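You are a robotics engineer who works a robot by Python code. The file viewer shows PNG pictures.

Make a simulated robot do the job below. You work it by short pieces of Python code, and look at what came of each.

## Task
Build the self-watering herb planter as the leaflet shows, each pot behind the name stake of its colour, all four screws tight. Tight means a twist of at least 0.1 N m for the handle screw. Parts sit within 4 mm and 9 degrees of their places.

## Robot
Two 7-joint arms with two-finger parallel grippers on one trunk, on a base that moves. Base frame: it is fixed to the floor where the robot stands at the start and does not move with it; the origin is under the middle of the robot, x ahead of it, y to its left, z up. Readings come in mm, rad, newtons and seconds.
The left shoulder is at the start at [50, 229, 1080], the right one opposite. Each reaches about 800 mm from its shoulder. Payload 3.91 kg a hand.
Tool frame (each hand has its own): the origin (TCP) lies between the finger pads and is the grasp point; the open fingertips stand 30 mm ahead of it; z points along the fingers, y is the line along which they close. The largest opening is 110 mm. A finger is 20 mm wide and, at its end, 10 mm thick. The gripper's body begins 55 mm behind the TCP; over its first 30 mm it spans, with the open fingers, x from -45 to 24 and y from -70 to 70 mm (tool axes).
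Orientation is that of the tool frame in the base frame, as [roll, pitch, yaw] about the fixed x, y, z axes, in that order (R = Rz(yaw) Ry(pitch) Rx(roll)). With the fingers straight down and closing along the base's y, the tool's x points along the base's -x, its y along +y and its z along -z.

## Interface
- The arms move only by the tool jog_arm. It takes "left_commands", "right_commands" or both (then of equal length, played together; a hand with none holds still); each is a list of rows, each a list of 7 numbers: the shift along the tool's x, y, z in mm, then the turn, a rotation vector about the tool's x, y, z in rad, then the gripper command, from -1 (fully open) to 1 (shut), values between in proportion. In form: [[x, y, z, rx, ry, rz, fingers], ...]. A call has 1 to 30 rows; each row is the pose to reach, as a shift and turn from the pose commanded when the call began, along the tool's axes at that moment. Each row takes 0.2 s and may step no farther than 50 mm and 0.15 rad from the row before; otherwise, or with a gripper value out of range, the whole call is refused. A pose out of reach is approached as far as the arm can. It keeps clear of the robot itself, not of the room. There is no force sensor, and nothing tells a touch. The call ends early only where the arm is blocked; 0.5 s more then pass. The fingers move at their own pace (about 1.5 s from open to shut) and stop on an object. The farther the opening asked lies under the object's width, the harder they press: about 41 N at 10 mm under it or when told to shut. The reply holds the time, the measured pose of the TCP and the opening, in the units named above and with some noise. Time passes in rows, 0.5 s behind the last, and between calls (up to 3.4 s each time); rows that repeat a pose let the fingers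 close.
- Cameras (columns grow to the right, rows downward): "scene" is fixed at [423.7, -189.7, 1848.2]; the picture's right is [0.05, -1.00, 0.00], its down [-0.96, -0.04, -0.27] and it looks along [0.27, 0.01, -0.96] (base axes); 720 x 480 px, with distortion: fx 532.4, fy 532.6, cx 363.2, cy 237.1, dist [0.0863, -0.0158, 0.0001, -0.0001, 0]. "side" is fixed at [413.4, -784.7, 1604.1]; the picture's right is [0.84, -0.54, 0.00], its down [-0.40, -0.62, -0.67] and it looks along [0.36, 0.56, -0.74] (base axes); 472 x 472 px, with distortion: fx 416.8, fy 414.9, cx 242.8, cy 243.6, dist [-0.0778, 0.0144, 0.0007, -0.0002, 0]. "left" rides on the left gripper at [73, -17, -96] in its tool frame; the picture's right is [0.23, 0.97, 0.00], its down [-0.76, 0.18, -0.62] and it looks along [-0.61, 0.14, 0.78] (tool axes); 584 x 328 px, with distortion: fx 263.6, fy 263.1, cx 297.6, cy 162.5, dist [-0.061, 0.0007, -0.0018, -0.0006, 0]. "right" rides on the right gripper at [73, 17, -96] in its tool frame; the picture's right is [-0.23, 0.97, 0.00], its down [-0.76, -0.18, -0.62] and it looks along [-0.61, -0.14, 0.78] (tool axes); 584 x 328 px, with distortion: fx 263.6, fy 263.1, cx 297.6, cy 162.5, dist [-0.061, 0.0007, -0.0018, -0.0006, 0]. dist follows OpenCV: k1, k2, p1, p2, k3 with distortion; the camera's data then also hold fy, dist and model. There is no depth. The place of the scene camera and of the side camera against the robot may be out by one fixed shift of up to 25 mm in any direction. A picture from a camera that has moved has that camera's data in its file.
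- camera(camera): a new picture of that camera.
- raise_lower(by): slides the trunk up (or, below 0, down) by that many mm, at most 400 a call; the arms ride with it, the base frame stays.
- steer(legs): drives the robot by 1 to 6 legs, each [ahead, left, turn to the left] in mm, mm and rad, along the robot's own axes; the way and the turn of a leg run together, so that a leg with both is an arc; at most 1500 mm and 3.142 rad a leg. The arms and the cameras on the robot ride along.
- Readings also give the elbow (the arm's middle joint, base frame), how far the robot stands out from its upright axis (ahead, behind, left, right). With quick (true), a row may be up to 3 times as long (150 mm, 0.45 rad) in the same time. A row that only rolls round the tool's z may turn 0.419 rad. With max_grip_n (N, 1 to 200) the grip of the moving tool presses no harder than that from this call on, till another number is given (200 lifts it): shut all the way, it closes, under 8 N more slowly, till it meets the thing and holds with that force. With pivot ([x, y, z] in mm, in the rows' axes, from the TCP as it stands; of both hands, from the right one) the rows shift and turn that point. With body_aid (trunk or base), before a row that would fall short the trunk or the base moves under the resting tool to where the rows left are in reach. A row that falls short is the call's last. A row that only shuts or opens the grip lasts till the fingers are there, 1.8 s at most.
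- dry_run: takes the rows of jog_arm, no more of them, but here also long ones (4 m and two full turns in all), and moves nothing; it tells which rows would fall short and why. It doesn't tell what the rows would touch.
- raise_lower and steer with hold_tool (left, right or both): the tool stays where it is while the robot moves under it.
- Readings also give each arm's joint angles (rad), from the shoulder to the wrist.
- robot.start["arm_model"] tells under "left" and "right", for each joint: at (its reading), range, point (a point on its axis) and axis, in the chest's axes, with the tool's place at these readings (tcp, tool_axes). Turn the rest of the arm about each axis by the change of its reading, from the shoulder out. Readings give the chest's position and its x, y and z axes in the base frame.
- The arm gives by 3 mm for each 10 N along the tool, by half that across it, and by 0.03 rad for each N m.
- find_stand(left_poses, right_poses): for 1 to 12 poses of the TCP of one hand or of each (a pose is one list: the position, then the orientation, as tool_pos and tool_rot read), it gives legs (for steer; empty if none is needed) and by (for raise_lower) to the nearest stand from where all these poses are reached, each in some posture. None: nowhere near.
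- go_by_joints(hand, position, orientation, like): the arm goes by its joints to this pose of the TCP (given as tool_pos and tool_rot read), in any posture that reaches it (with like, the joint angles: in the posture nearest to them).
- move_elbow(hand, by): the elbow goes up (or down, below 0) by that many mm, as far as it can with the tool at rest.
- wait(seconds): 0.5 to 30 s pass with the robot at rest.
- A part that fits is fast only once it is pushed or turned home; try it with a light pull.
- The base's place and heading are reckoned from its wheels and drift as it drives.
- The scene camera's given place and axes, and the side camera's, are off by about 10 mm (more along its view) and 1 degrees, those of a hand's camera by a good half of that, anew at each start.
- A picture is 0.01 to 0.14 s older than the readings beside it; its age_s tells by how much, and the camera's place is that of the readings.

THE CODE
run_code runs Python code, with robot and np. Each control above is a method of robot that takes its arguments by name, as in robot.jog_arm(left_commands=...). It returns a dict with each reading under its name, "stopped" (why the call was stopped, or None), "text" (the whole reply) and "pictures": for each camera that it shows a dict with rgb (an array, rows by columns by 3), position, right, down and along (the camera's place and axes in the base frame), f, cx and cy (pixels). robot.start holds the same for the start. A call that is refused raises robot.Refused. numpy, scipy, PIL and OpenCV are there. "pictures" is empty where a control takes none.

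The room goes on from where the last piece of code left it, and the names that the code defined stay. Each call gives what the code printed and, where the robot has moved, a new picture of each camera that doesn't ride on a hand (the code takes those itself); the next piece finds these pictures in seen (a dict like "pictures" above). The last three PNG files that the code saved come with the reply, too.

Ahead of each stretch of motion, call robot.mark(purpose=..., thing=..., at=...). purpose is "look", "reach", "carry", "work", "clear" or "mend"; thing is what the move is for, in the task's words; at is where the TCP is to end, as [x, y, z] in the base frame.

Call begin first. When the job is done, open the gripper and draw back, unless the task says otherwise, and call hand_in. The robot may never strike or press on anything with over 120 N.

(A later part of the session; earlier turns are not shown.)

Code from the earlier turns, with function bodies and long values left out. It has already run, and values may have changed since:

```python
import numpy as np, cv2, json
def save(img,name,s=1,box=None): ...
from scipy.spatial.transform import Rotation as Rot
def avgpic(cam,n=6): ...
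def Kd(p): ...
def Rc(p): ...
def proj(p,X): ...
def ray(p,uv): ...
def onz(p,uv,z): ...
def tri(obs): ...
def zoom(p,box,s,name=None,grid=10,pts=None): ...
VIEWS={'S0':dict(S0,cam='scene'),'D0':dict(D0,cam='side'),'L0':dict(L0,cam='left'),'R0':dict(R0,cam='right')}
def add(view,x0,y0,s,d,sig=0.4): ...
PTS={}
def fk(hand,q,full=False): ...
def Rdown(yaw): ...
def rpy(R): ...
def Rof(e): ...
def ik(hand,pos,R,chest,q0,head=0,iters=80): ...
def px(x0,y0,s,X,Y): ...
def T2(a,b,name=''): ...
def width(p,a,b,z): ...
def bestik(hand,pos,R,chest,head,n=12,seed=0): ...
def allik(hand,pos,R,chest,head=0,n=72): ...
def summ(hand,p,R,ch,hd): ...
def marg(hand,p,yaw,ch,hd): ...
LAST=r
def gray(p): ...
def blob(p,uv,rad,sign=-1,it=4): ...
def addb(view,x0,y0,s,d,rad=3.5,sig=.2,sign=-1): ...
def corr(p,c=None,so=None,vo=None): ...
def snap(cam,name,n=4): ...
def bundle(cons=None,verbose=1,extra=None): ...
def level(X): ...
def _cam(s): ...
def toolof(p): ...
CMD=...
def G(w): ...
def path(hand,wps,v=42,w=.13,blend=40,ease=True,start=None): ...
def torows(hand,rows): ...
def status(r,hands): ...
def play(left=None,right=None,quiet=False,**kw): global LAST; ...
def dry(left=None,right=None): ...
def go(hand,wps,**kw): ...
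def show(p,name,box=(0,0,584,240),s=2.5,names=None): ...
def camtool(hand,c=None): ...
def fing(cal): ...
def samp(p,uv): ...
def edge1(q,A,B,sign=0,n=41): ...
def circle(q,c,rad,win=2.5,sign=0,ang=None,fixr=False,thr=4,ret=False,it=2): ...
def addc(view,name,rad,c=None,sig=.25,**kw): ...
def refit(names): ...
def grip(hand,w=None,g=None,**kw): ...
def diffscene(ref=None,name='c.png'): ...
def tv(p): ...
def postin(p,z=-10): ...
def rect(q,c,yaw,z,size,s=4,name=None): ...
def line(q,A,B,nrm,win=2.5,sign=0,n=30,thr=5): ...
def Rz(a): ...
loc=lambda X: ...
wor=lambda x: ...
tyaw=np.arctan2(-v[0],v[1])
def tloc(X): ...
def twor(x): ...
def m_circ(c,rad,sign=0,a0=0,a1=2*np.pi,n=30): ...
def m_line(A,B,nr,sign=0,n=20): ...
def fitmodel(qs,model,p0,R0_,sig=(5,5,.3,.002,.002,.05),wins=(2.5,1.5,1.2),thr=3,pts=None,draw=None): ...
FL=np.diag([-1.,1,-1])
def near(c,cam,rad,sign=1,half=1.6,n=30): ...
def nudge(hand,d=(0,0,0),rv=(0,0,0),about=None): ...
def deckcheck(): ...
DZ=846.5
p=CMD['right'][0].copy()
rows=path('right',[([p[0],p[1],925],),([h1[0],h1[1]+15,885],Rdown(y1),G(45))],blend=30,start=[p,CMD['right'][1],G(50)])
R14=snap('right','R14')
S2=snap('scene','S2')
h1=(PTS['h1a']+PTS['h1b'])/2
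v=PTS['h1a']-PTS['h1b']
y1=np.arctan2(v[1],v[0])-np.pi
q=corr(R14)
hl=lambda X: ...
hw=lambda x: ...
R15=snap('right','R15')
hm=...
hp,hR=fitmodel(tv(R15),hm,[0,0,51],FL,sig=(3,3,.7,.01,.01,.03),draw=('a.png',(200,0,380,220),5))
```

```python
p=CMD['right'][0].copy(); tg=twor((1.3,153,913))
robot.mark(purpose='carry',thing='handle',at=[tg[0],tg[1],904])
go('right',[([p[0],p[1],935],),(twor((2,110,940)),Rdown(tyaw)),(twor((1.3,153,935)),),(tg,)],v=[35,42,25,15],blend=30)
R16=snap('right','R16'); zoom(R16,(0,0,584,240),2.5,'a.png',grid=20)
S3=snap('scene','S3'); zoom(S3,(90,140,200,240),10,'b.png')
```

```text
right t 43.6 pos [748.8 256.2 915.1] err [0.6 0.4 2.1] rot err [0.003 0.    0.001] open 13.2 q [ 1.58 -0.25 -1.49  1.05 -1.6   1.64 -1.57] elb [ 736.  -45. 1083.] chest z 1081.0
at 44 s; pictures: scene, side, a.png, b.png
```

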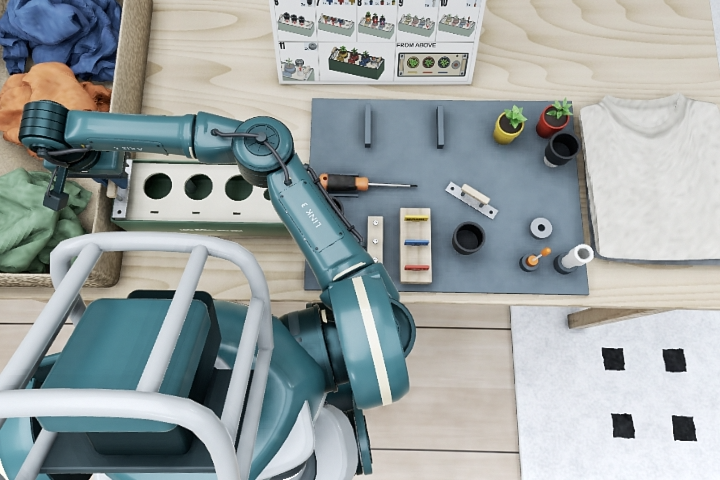

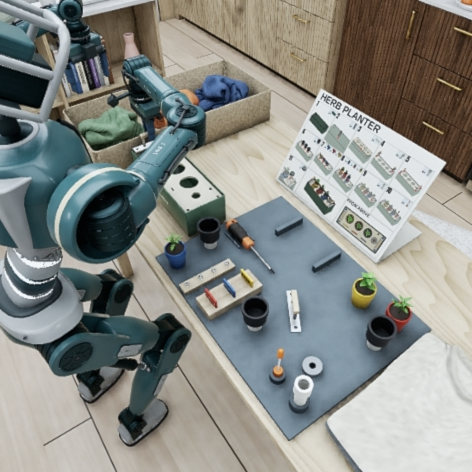

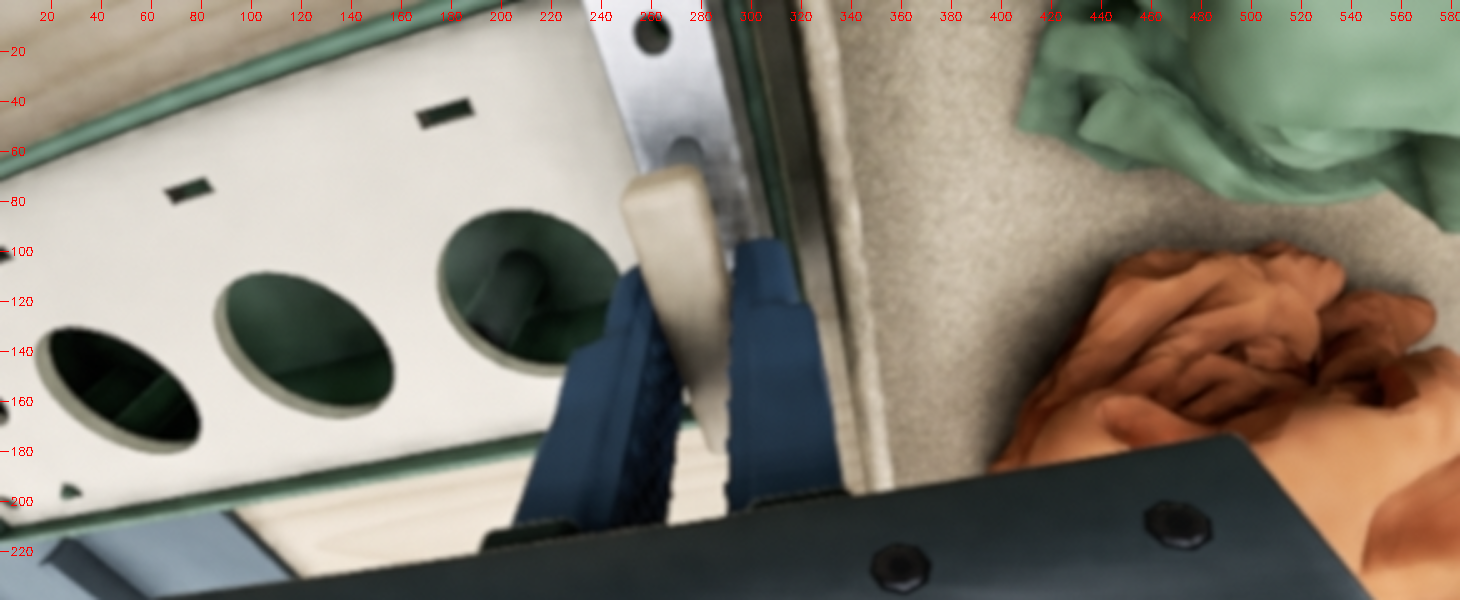

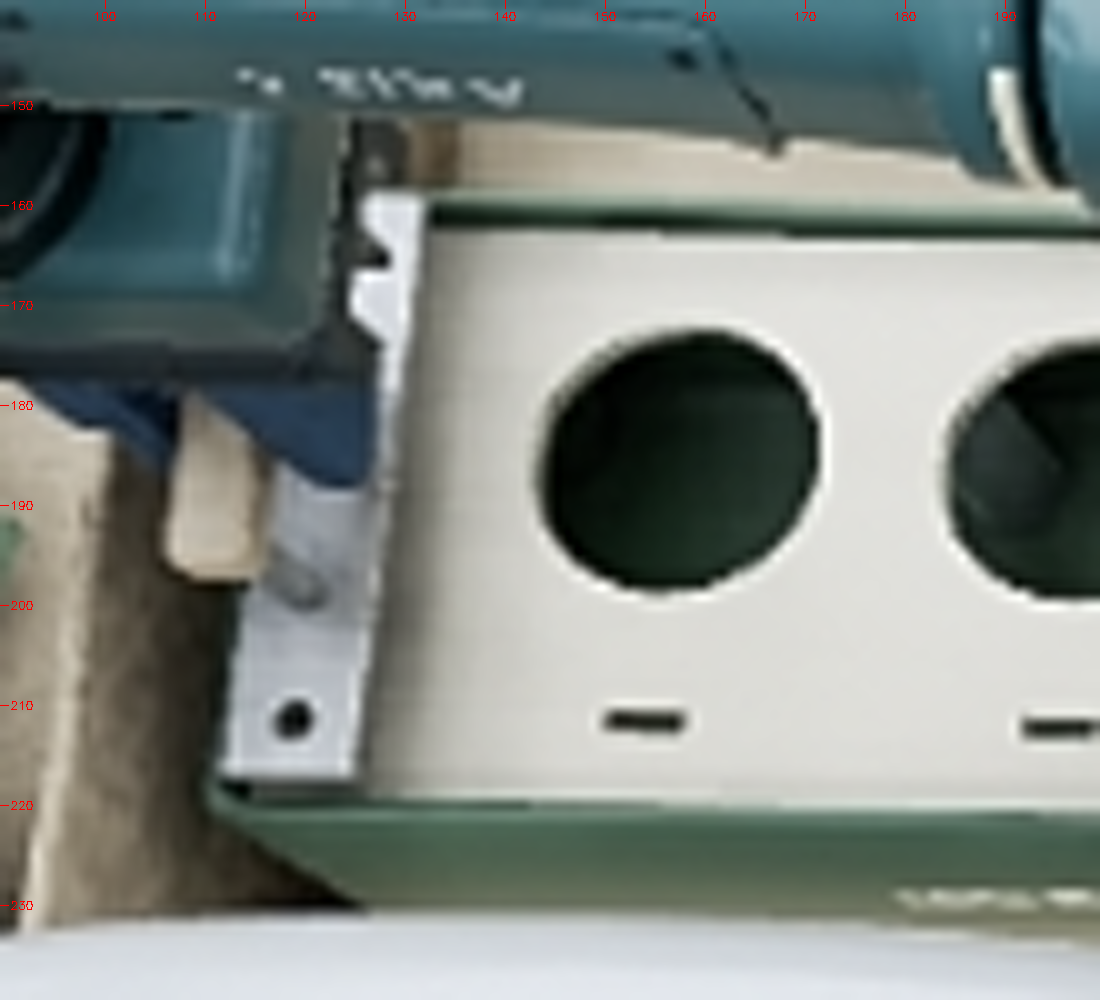

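```python
def m_rect(c,hx,hy,sign,n=6):
    c=np.array(c,float)
    return m_line(c+(hx,-hy+1.5,0),c+(hx,hy-1.5,0),(1,0,0),sign,n)+m_line(c+(-hx,-hy+1.5,0),c+(-hx,hy-1.5,0),(-1,0,0),sign,n)+m_line(c+(-hx*.3,hy,0),c+(hx*.3,hy,0),(0,1,0),sign,3)+m_line(c+(-hx*.3,-hy,0),c+(hx*.3,-hy,0),(0,-1,0),sign,3)
def whitefilter(q,model,p,R,off=3.0,lo=110):
    out=[]
    for X,nr,sg in model:
        W=p+R@(X+nr*off*sg); Y=(W-q['position'])@Rc(q)
        if Y[2]<30 or np.hypot(Y[0],Y[1])/Y[2]>1.45: continue
        uv=proj(q,[W,p+R@(X-nr*1.2*sg)])
        if uv.min()<3 or uv[:,0].max()>580 or uv[:,1].max()>324: continue
        c=samp(q,uv); a=c[0]
        if a.min()>lo and a.max()-a.min()<45 and not(c[1][2]>c[1][0]+25): out.append((X,nr,sg))
    return out
def deckrel(P_,holes=(96,20,-56),slots=(96,20,-56),fill=True,more=(),draw=None,sig=(3,3,1.,.004,.004,.01)):
    Tp,TR=toolof(P_); p0=TR.T@(twor((0,0,DZ))-Tp); R0_=TR.T@Rz(tyaw); q=tv(P_); cam=R0_.T@(q['position']-p0)
    m=list(more)
    for y in holes: m+=near((12,y,0),cam,26.45)
    if fill: m+=near((0,-116,0),cam,12.25,n=16)
    for y in slots: m+=m_rect((-40,y,0),2.0,7.1,1)
    m=whitefilter(q,m,p0,R0_)
    p,R=fitmodel(q,m,p0,R0_,sig=sig,wins=(2.2,1.5,1.2),draw=draw)
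    print('  tool in deck frame',np.round(-R.T@p,2),'turn',np.round(Rot.from_matrix(R.T@FL).as_rotvec(),4),'| by readings',np.round(-R0_.T@p0,2),np.round(Rot.from_matrix(R0_.T@FL).as_rotvec(),4))
    return p,R
hm=m_circ((-46,0,0),3.45,1,n=20)+m_line((-50,11.3,0),(-18,11.3,0),(0,1,0),-1)+m_line((-54,-11.3,0),(-25,-11.3,0),(0,-1,0),0)
def hcheck(P_,end,hp0,hR0):
    p,R=deckrel(P_,draw=('a.png',(0,0,584,240),2.5))
    for nm,(a,b) in(('as gripped',(hp0,hR0)),('now',fitmodel(tv(P_),hm,hp0,hR0,sig=(1,1,.3,.003,.003,.01),wins=(1.2,1,1)))):
        print(nm,np.round(a,2),'holes in deck frame',[np.round(R.T@(a+b@np.array([x,0,0])-p)-[x,end,0],2).tolist() for x in(-46,46)])
    return p,R
hcheck(R16,153,hp,hR)
S=corr(S3); z=DZ+17.3; print(tloc(onz(S,[blob(S3,(118.9,211.5),3.2)],z)), tloc(line(S,twor((-50,141.7,z)),twor((-30,141.7,z)),Rz(tyaw)@[0,-1,0],win=3,n=3,thr=1)))
S=corr(S2)
for c in((46,153),(-46,153),(46,-153),(-46,-153)): print(tloc(onz(S,[blob(S2,proj(S,twor(c+(DZ,)))[0],3.3)],DZ)),end='')
```

```text
fit n 119 med px 0.1 sd [0.1  0.25 0.27] [0.0021 0.003  0.0009]
  tool in deck frame [  1.1  152.05  68.87] turn [0.0055 0.0002 0.0042] | by readings [  1.43 151.    68.22] [0.0017 0.0008 0.0045]
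  fit n 59 med px 0.33 sd [0.13 0.18 0.29] [0.003  0.003  0.0046]
as gripped [ 1.67 -0.15 50.98] holes in deck frame [[-0.57, -1.26, 17.87], [-0.58, -0.4, 17.9]]
now [ 1.24 -0.33 51.15] holes in deck frame [[-0.14, -1.09, 17.66], [-0.14, -0.93, 17.76]]
[[-46.1 151.3 863.8]] [[-50.  139.9 863.8]
 [-40.  140.  863.8]
 [-30.  139.6 863.8]]
[[ 46.1 152.6 846.5]][[-45.8 152.7 846.5]][[  46.4 -153.3  846.5]][[ -45.9 -153.5  846.5]]
at 44 s; pictures: a.png
```

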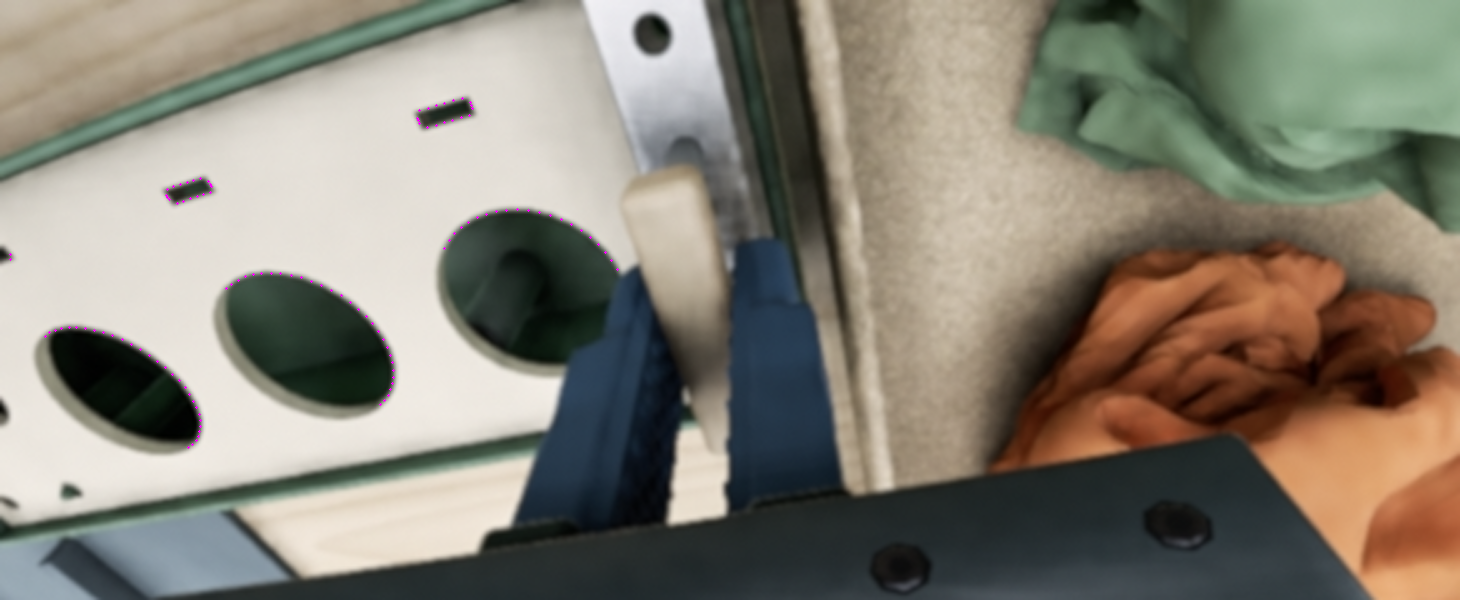

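```python
go('right',[nudge('right',(.2,1.35,-9.5),(-.003,0,-.004))],v=5)
R16=snap('right','R16'); hcheck(R16,153,hp,hR)
def scenehole(c,z,rad=3.2):
    S3=snap('scene','S3'); S=corr(S3); u=blob(S3,proj(S,twor(tuple(c)+(z,)))[0],rad); return tloc(onz(S,[u],z))[0]
print(scenehole((-46,153),toolof(R16)[0][2]-50.5))
zoom(R16,(220,0,320,70),10,'b.png')
```

```text
right t 44.4 pos [747.9 256.6 903.3] err [-0.5 -0.5 -0.2] rot err [ 0.004  0.003 -0.004] open 13.2 q [ 1.56 -0.26 -1.5   1.05 -1.61  1.62 -1.57] elb [ 737.  -40. 1080.] chest z 1081.0
  fit n 116 med px 0.12 sd [0.1  0.26 0.26] [0.002  0.0031 0.0009]
  tool in deck frame [  1.61 153.27  58.53] turn [ 0.0048  0.0032 -0.0065] | by readings [  0.82 152.48  58.38] [ 0.0001  0.003  -0.0047]
  fit n 58 med px 0.29 sd [0.12 0.2  0.29] [0.003 0.003 0.005]
as gripped [ 1.67 -0.15 50.98] holes in deck frame [[-0.23, 0.44, 7.68], [-0.23, 0.31, 7.43]]
now [ 1.6  -0.6  51.11] holes in deck frame [[-0.16, 0.52, 7.53], [-0.17, -0.67, 7.32]]
[-46.  152.2 854.4]
at 44 s; pictures: scene, side, a.png, b.png
```

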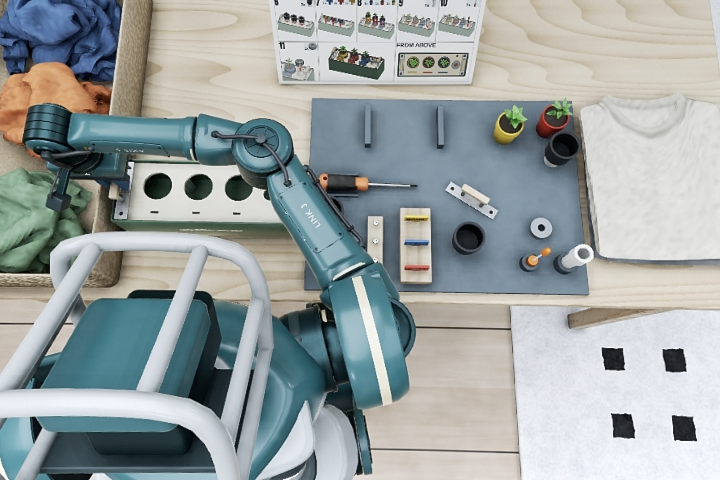

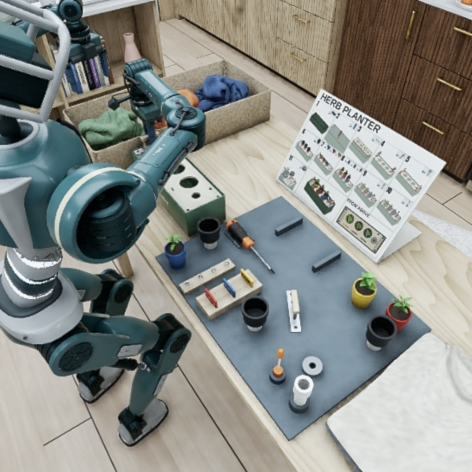

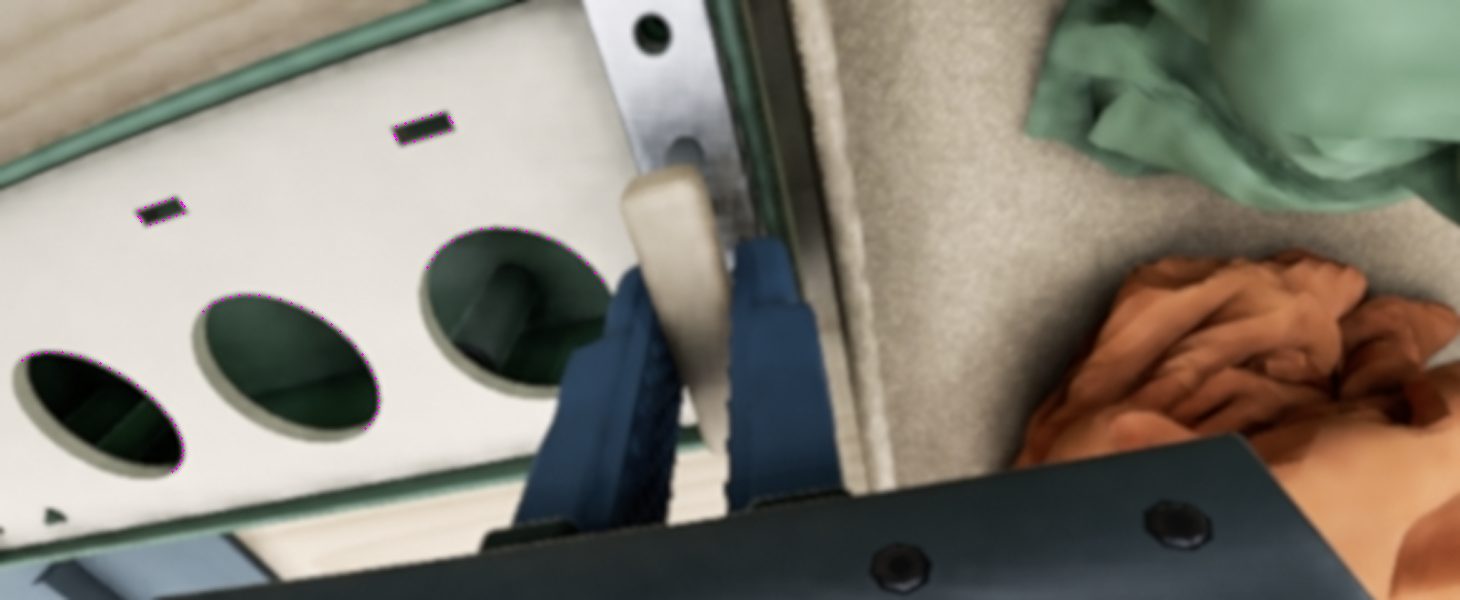

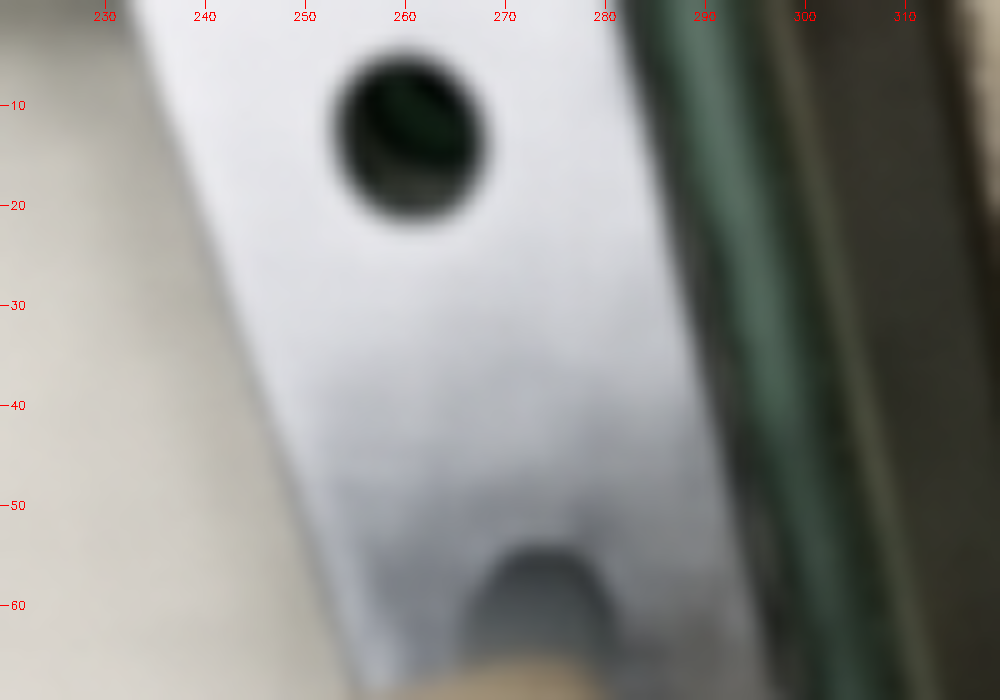

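```python
go('right',[nudge('right',(.1,0,-4.5),(0,0,.003))],v=3)
R16=snap('right','R16'); hcheck(R16,153,hp,hR)
print(scenehole((-46,153),toolof(R16)[0][2]-50.5))
zoom(R16,(220,0,320,70),10,'b.png')
```

```text
right t 45.0 pos [749.  256.7 900.2] err [ 0.5 -0.4  1.2] rot err [ 0.006  0.001 -0.004] open 13.2 q [ 1.55 -0.26 -1.51  1.05 -1.62  1.62 -1.57] elb [ 735.  -44. 1077.] chest z 1081.1
  fit n 115 med px 0.11 sd [0.1  0.25 0.25] [0.002  0.0029 0.0009]
  tool in deck frame [  1.56 152.99  55.35] turn [ 0.0059  0.0024 -0.0059] | by readings [  0.7  153.67  54.92] [ 0.0013  0.0022 -0.0067]
  fit n 58 med px 0.36 sd [0.11 0.21 0.29] [0.003  0.003  0.0053]
as gripped [ 1.67 -0.15 50.98] holes in deck frame [[-0.23, 0.19, 4.46], [-0.23, 0.11, 4.28]]
now [ 1.61 -0.88 51.07] holes in deck frame [[-0.17, 0.22, 4.35], [-0.19, -1.38, 4.21]]
[-46.3 152.5 850.9]
at 45 s; pictures: scene, side, a.png, b.png
```

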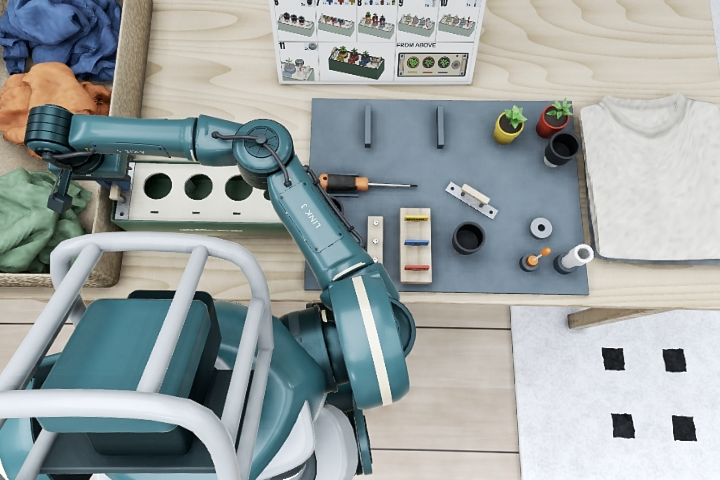

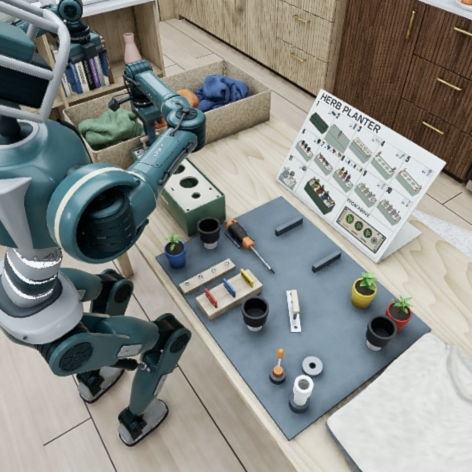

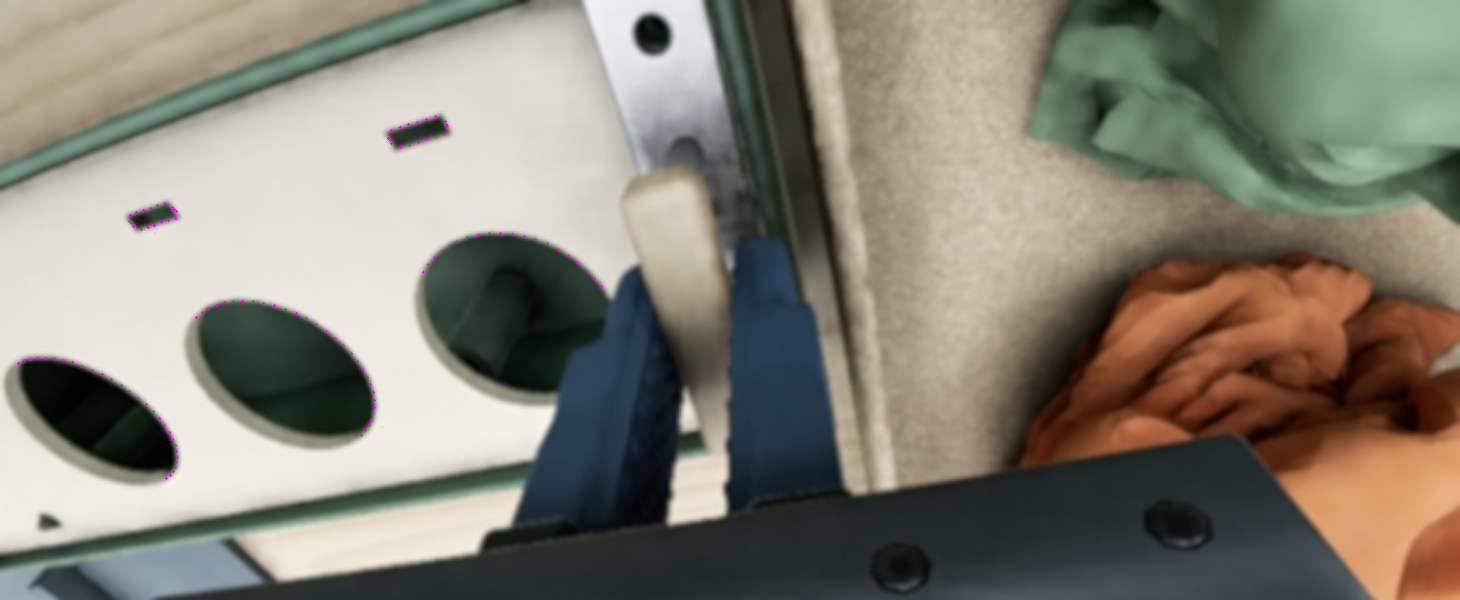

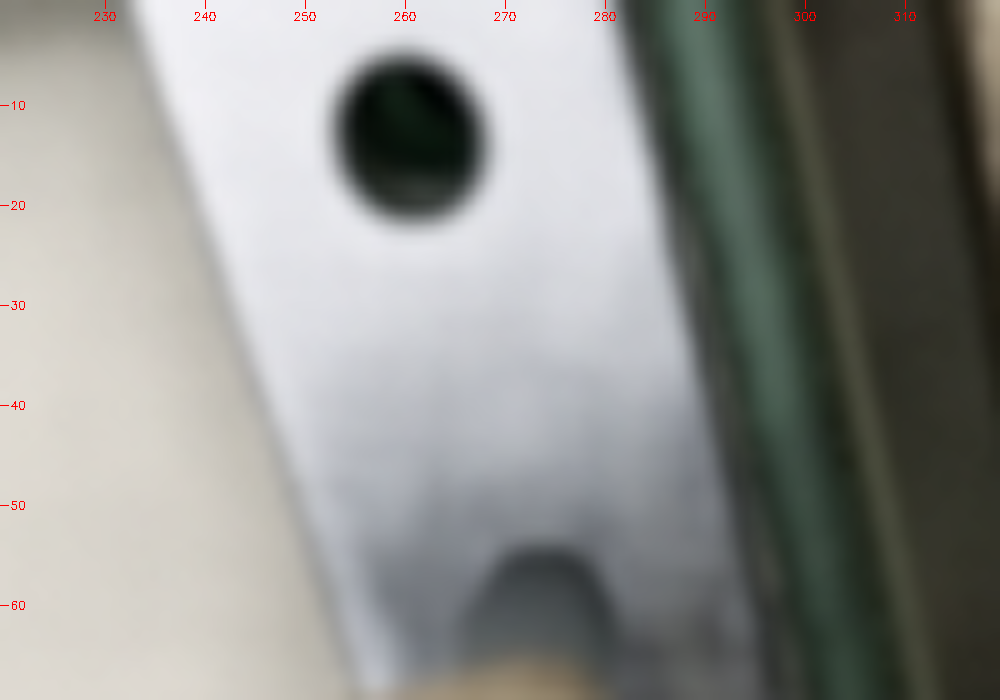

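```python
p=CMD['right'][0].copy()
robot.mark(purpose='clear',thing='handle',at=[p[0],p[1],945])
grip('right',25,quiet=True)
h2=(PTS['h2a']+PTS['h2b'])/2; v=PTS['h2a']-PTS['h2b']; y2=np.arctan2(v[1],v[0])-np.pi
robot.mark(purpose='reach',thing='handle',at=[h2[0],h2[1],822])
go('right',[([p[0],p[1],960],),([790,-300,935],Rdown(y2*.8),G(36)),([h2[0],h2[1],880],Rdown(y2))],v=[25,44,40],blend=25)
R17=snap('right','R17'); show(R17,'a.png')
S3=snap('scene','S3'); zoom(S3,(100,145,310,240),7,'c.png')
print(scenehole((-46,153),DZ+4),scenehole((46,153),DZ+4))
```

```text
right t 50.1 pos [ 788.  -415.2  879.6] err [ 2.  -0.7 -0.4] rot err [ 0.003 -0.     0.002] open 36.3 q [ 1.36  1.84 -1.43  2.01 -1.54  1.49 -0.56] elb [ 512. -530. 1095.] chest z 1076.7
[-46.3 152.7 850.5] [ 46.2 152.4 850.5]
at 50 s; pictures: scene, side, a.png, c.png
```

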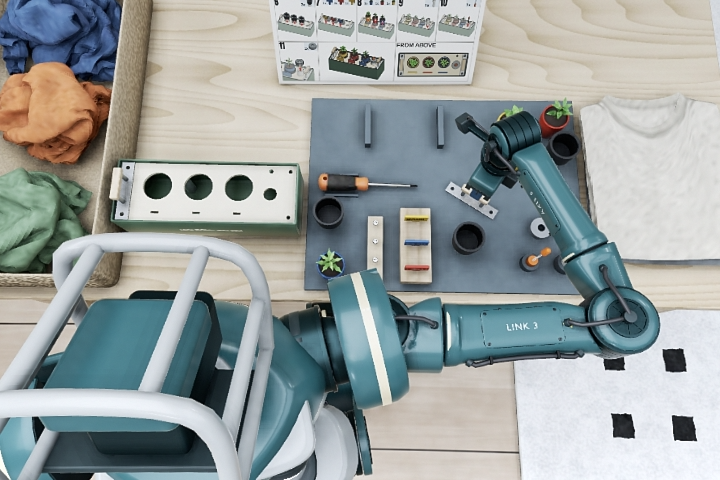

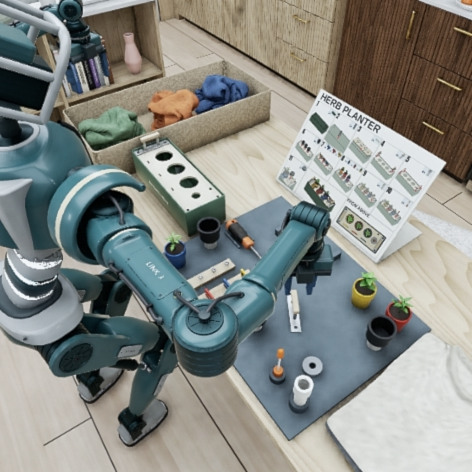

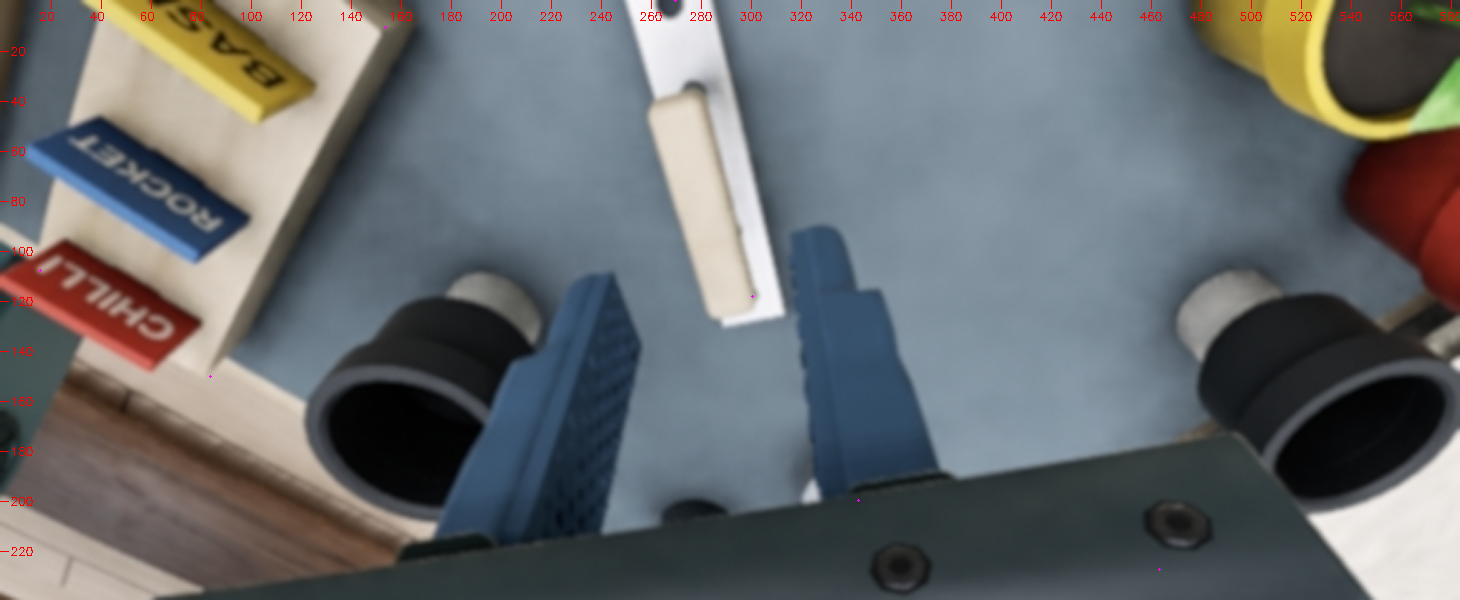

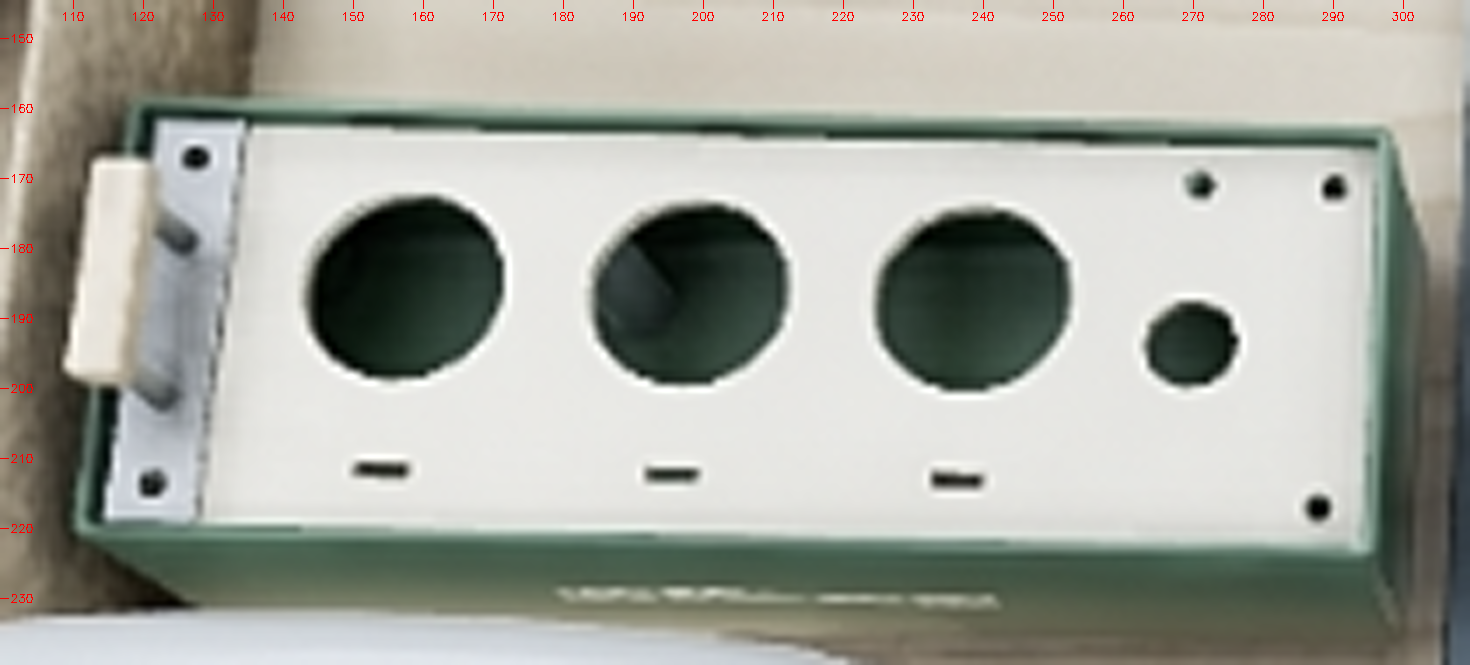

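```python
h2[2]=771.2
go('right',[(h2+[-1,0,51],)],v=25)
grip('right',0)
R18=snap('right','R18')
hm0=m_circ((-46,0,0),3.45,1,n=20)+m_line((-54,11.3,0),(-15,11.3,0),(0,1,0),-1)+m_line((-54,-11.3,0),(-25,-11.3,0),(0,-1,0),-1)
hp,hR=fitmodel(tv(R18),hm0,[0,0,51],FL,sig=(3,3,.7,.004,.004,.01),draw=('b.png',(200,0,380,220),4)); print(np.round(hp,2),np.round(Rot.from_matrix(hR@FL).as_rotvec(),4))
assert abs(LAST['right_opening']-13.3)<1.5
p=CMD['right'][0].copy(); tg=twor((hp[0],-153-hp[1],912))
robot.mark(purpose='carry',thing='handle',at=[tg[0],tg[1],901])
go('right',[([p[0],p[1],935],),(tg+[0,-10,25],Rdown(tyaw)),(tg,)],v=[35,42,15],blend=25)
R19=snap('right','R19'); hcheck(R19,-153,hp,hR)
print(scenehole((-46,-153),toolof(R19)[0][2]-50.5))
```

```text
right t 51.4 pos [ 786.9 -414.2  822.4] err [1.9 0.3 0.2] rot err [0.005 0.    0.002] open 36.3 q [ 1.37  1.81 -1.64  1.99 -1.63  1.31 -0.54] elb [ 522. -530. 1091.] chest z 1081.2
right t 52.4 pos [ 786.9 -414.3  822.4] err [1.9 0.2 0.2] rot err [0.005 0.    0.002] open 13.1 q [ 1.37  1.81 -1.64  1.99 -1.63  1.31 -0.54] elb [ 522. -530. 1091.] chest z 1081.2
  fit n 58 med px 0.13 sd [0.14 0.16 0.47] [0.004  0.0039 0.0042]
[-0.55 -0.31 51.15] [-0.0002 -0.0003 -0.0033]
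right t 57.3 pos [754.3 -50.1 910.7] err [-0.8 -0.3 -1.3] rot err [ 0.006  0.003 -0.001] open 13.0 q [ 1.49  0.77 -1.4   2.16 -1.56  1.69 -1.5 ] elb [ 767. -348. 1063.] chest z 1079.8
  fit n 71 med px 0.13 sd [0.14 0.13 0.23] [0.0032 0.0038 0.0017]
  tool in deck frame [  -0.71 -152.57   64.63] turn [0.0075 0.0032 0.0024] | by readings [  -0.87 -153.73   64.61] [0.0055 0.0041 0.0013]
  fit n 60 med px 0.11 sd [0.13 0.16 0.27] [0.003  0.0029 0.0041]
as gripped [-0.55 -0.31 51.15] holes in deck frame [[-0.32, 0.24, 13.62], [-0.32, 0.76, 13.35]]
now [-0.56 -0.44 51.02] holes in deck frame [[-0.31, 0.26, 13.77], [-0.31, 0.48, 13.46]]
[ -47.  -153.   860.6]
at 57 s; pictures: scene, side, b.png, a.png
```

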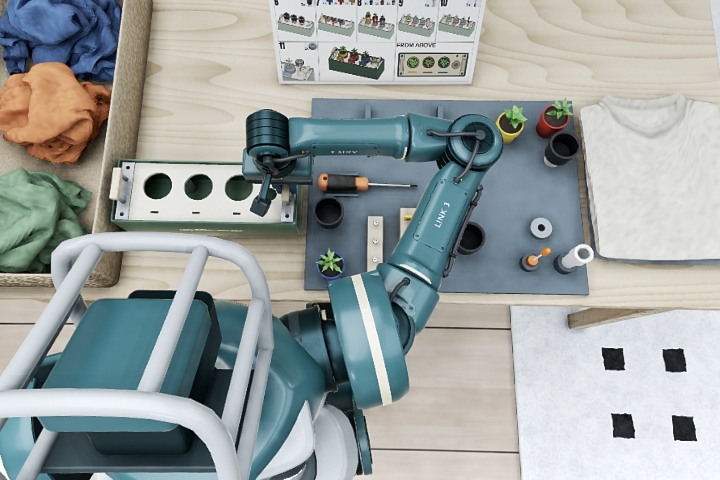

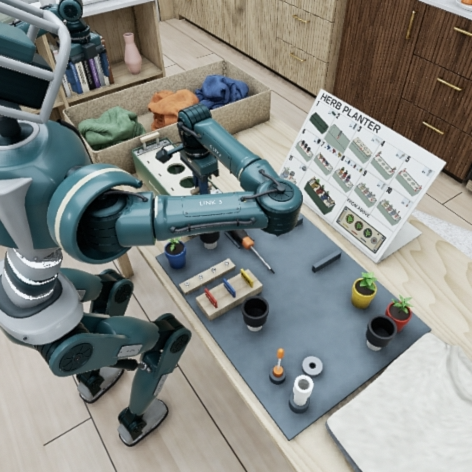

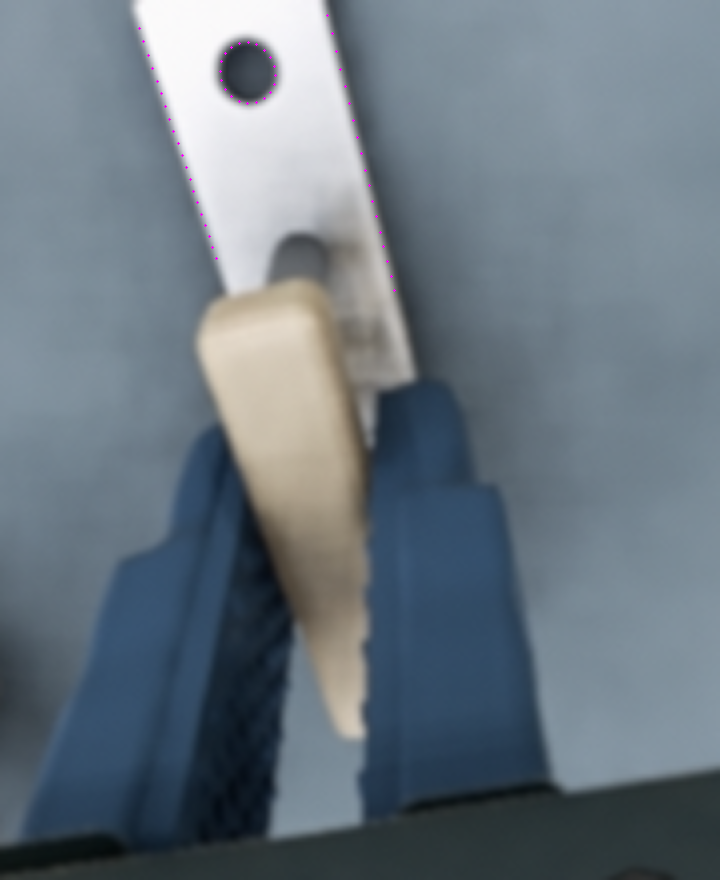

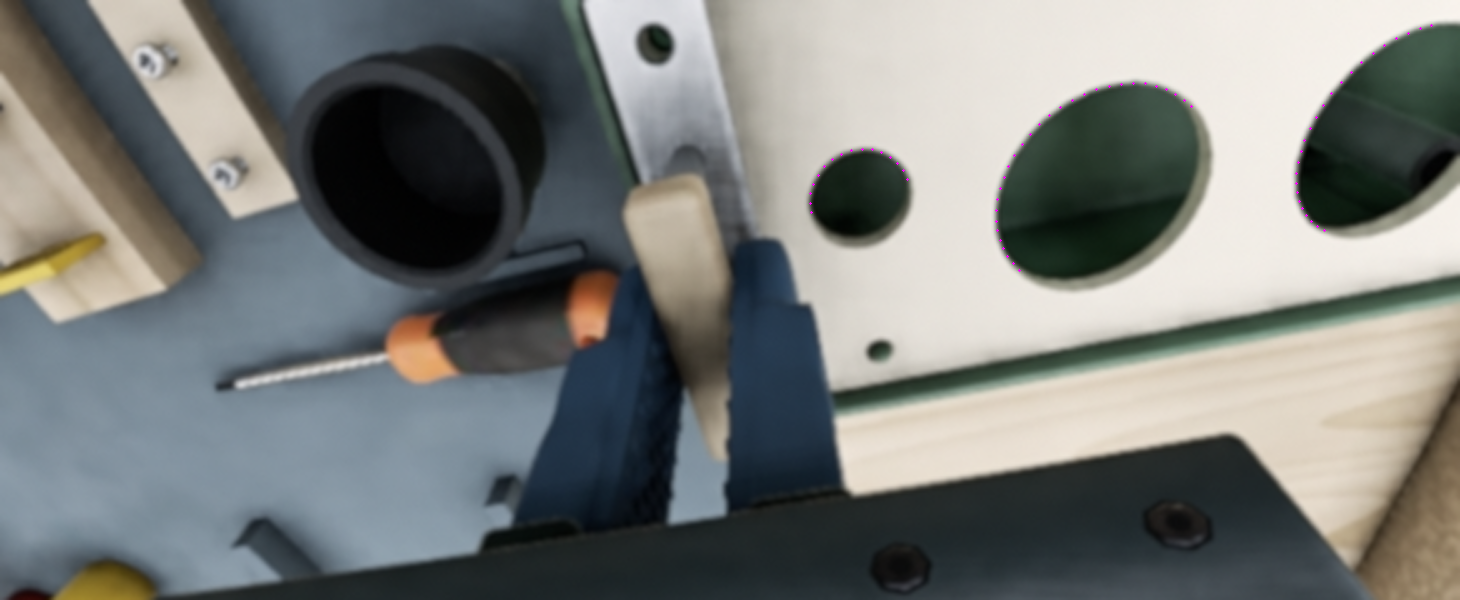

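```python
go('right',[nudge('right',(.5,-.2,-7.5),(-.003,-.002,-.003))],v=5)
R19=snap('right','R19'); hcheck(R19,-153,hp,hR)
print(scenehole((-46,-153),toolof(R19)[0][2]-50.5))
```

```text
right t 58.0 pos [755.5 -49.4 904.6] err [-0.1  0.6  0.1] rot err [-0.001  0.006  0.005] open 13.0 q [ 1.48  0.77 -1.41  2.15 -1.57  1.69 -1.5 ] elb [ 766. -346. 1057.] chest z 1079.8
  fit n 69 med px 0.14 sd [0.14 0.13 0.21] [0.0032 0.0038 0.0017]
  tool in deck frame [   0.3  -153.15   57.41] turn [-0.0005  0.0034  0.0024] | by readings [  -0.55 -153.33   57.54] [-0.0026  0.0042  0.0012]
  fit n 60 med px 0.13 sd [0.12 0.16 0.27] [0.003  0.0029 0.0041]
as gripped [-0.55 -0.31 51.15] holes in deck frame [[0.68, -0.75, 6.4], [0.68, -0.23, 6.12]]
now [-0.64 -0.57 51.25] holes in deck frame [[0.77, -0.74, 6.27], [0.77, -0.74, 6.04]]
[ -46.6 -154.1  853.5]
at 58 s; pictures: scene, side, a.png
```

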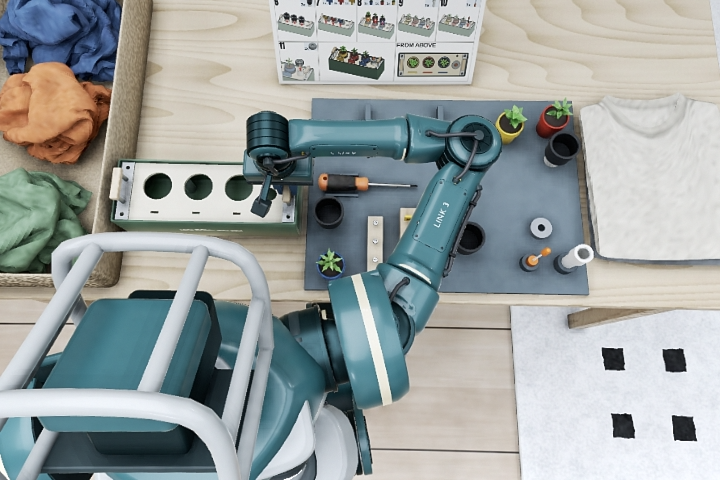

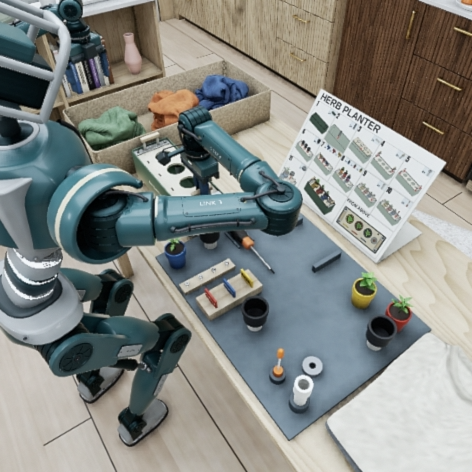

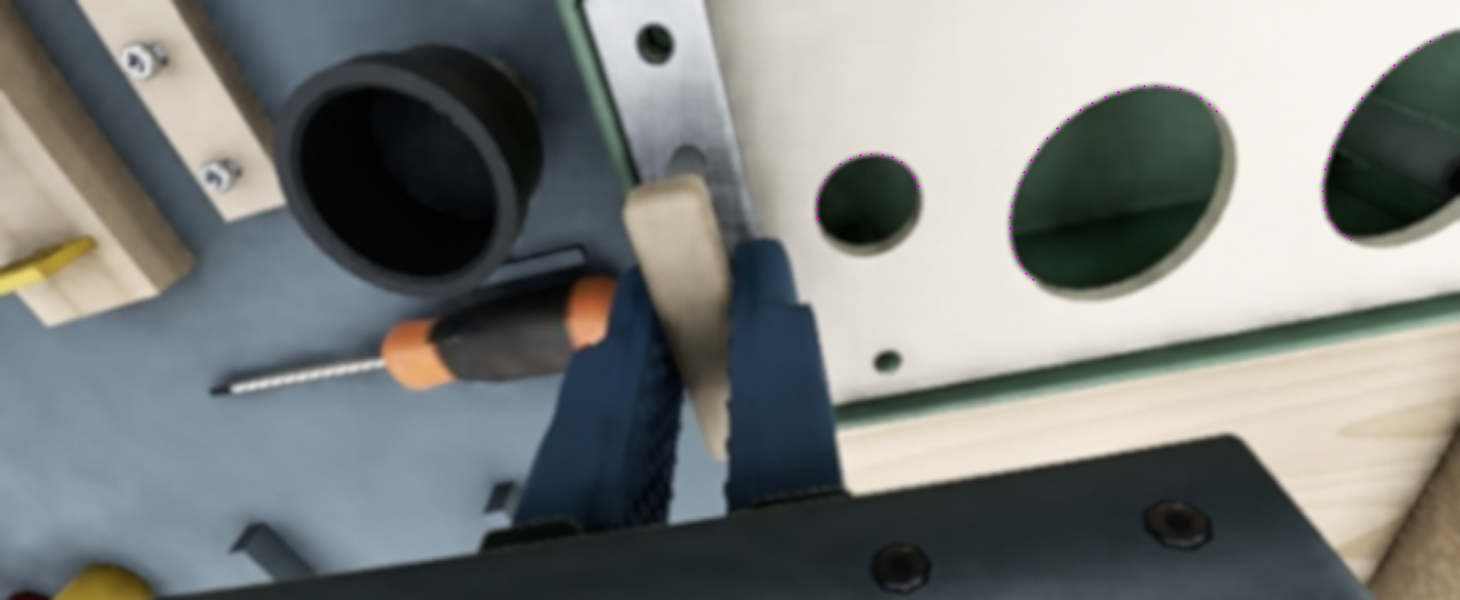

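```python
a=nudge('right',(-.5,.85,-.8))
go('right',[a,(a[0]+[0,0,-2.2],)],v=[2,3],blend=.1,ease=False)
R19=snap('right','R19'); hcheck(R19,-153,hp,hR)
print(scenehole((-46,-153),DZ+4.2))
zoom(R19,(220,0,320,70),10,'b.png')
```

```text
right t 58.9 pos [755.8 -48.1 901. ] err [ 0.7  1.1 -0.5] rot err [0.001 0.006 0.005] open 13.0 q [ 1.47  0.77 -1.42  2.15 -1.58  1.68 -1.5 ] elb [ 767. -344. 1059.] chest z 1079.8
  fit n 68 med px 0.15 sd [0.14 0.13 0.21] [0.0031 0.0038 0.0017]
  tool in deck frame [   0.67 -152.06   54.79] turn [-0.0003  0.0041  0.0029] | by readings [   0.5  -152.76   55.18] [-0.0021  0.0048  0.0005]
  fit n 60 med px 0.13 sd [0.14 0.17 0.27] [0.003  0.003  0.0041]
as gripped [-0.55 -0.31 51.15] holes in deck frame [[1.01, 0.33, 3.82], [1.01, 0.89, 3.47]]
now [-0.48 -0.61 51.26] holes in deck frame [[0.94, 0.26, 3.68], [0.94, 0.36, 3.38]]
[ -45.7 -153.2  850.7]
at 59 s; pictures: scene, side, a.png, b.png
```

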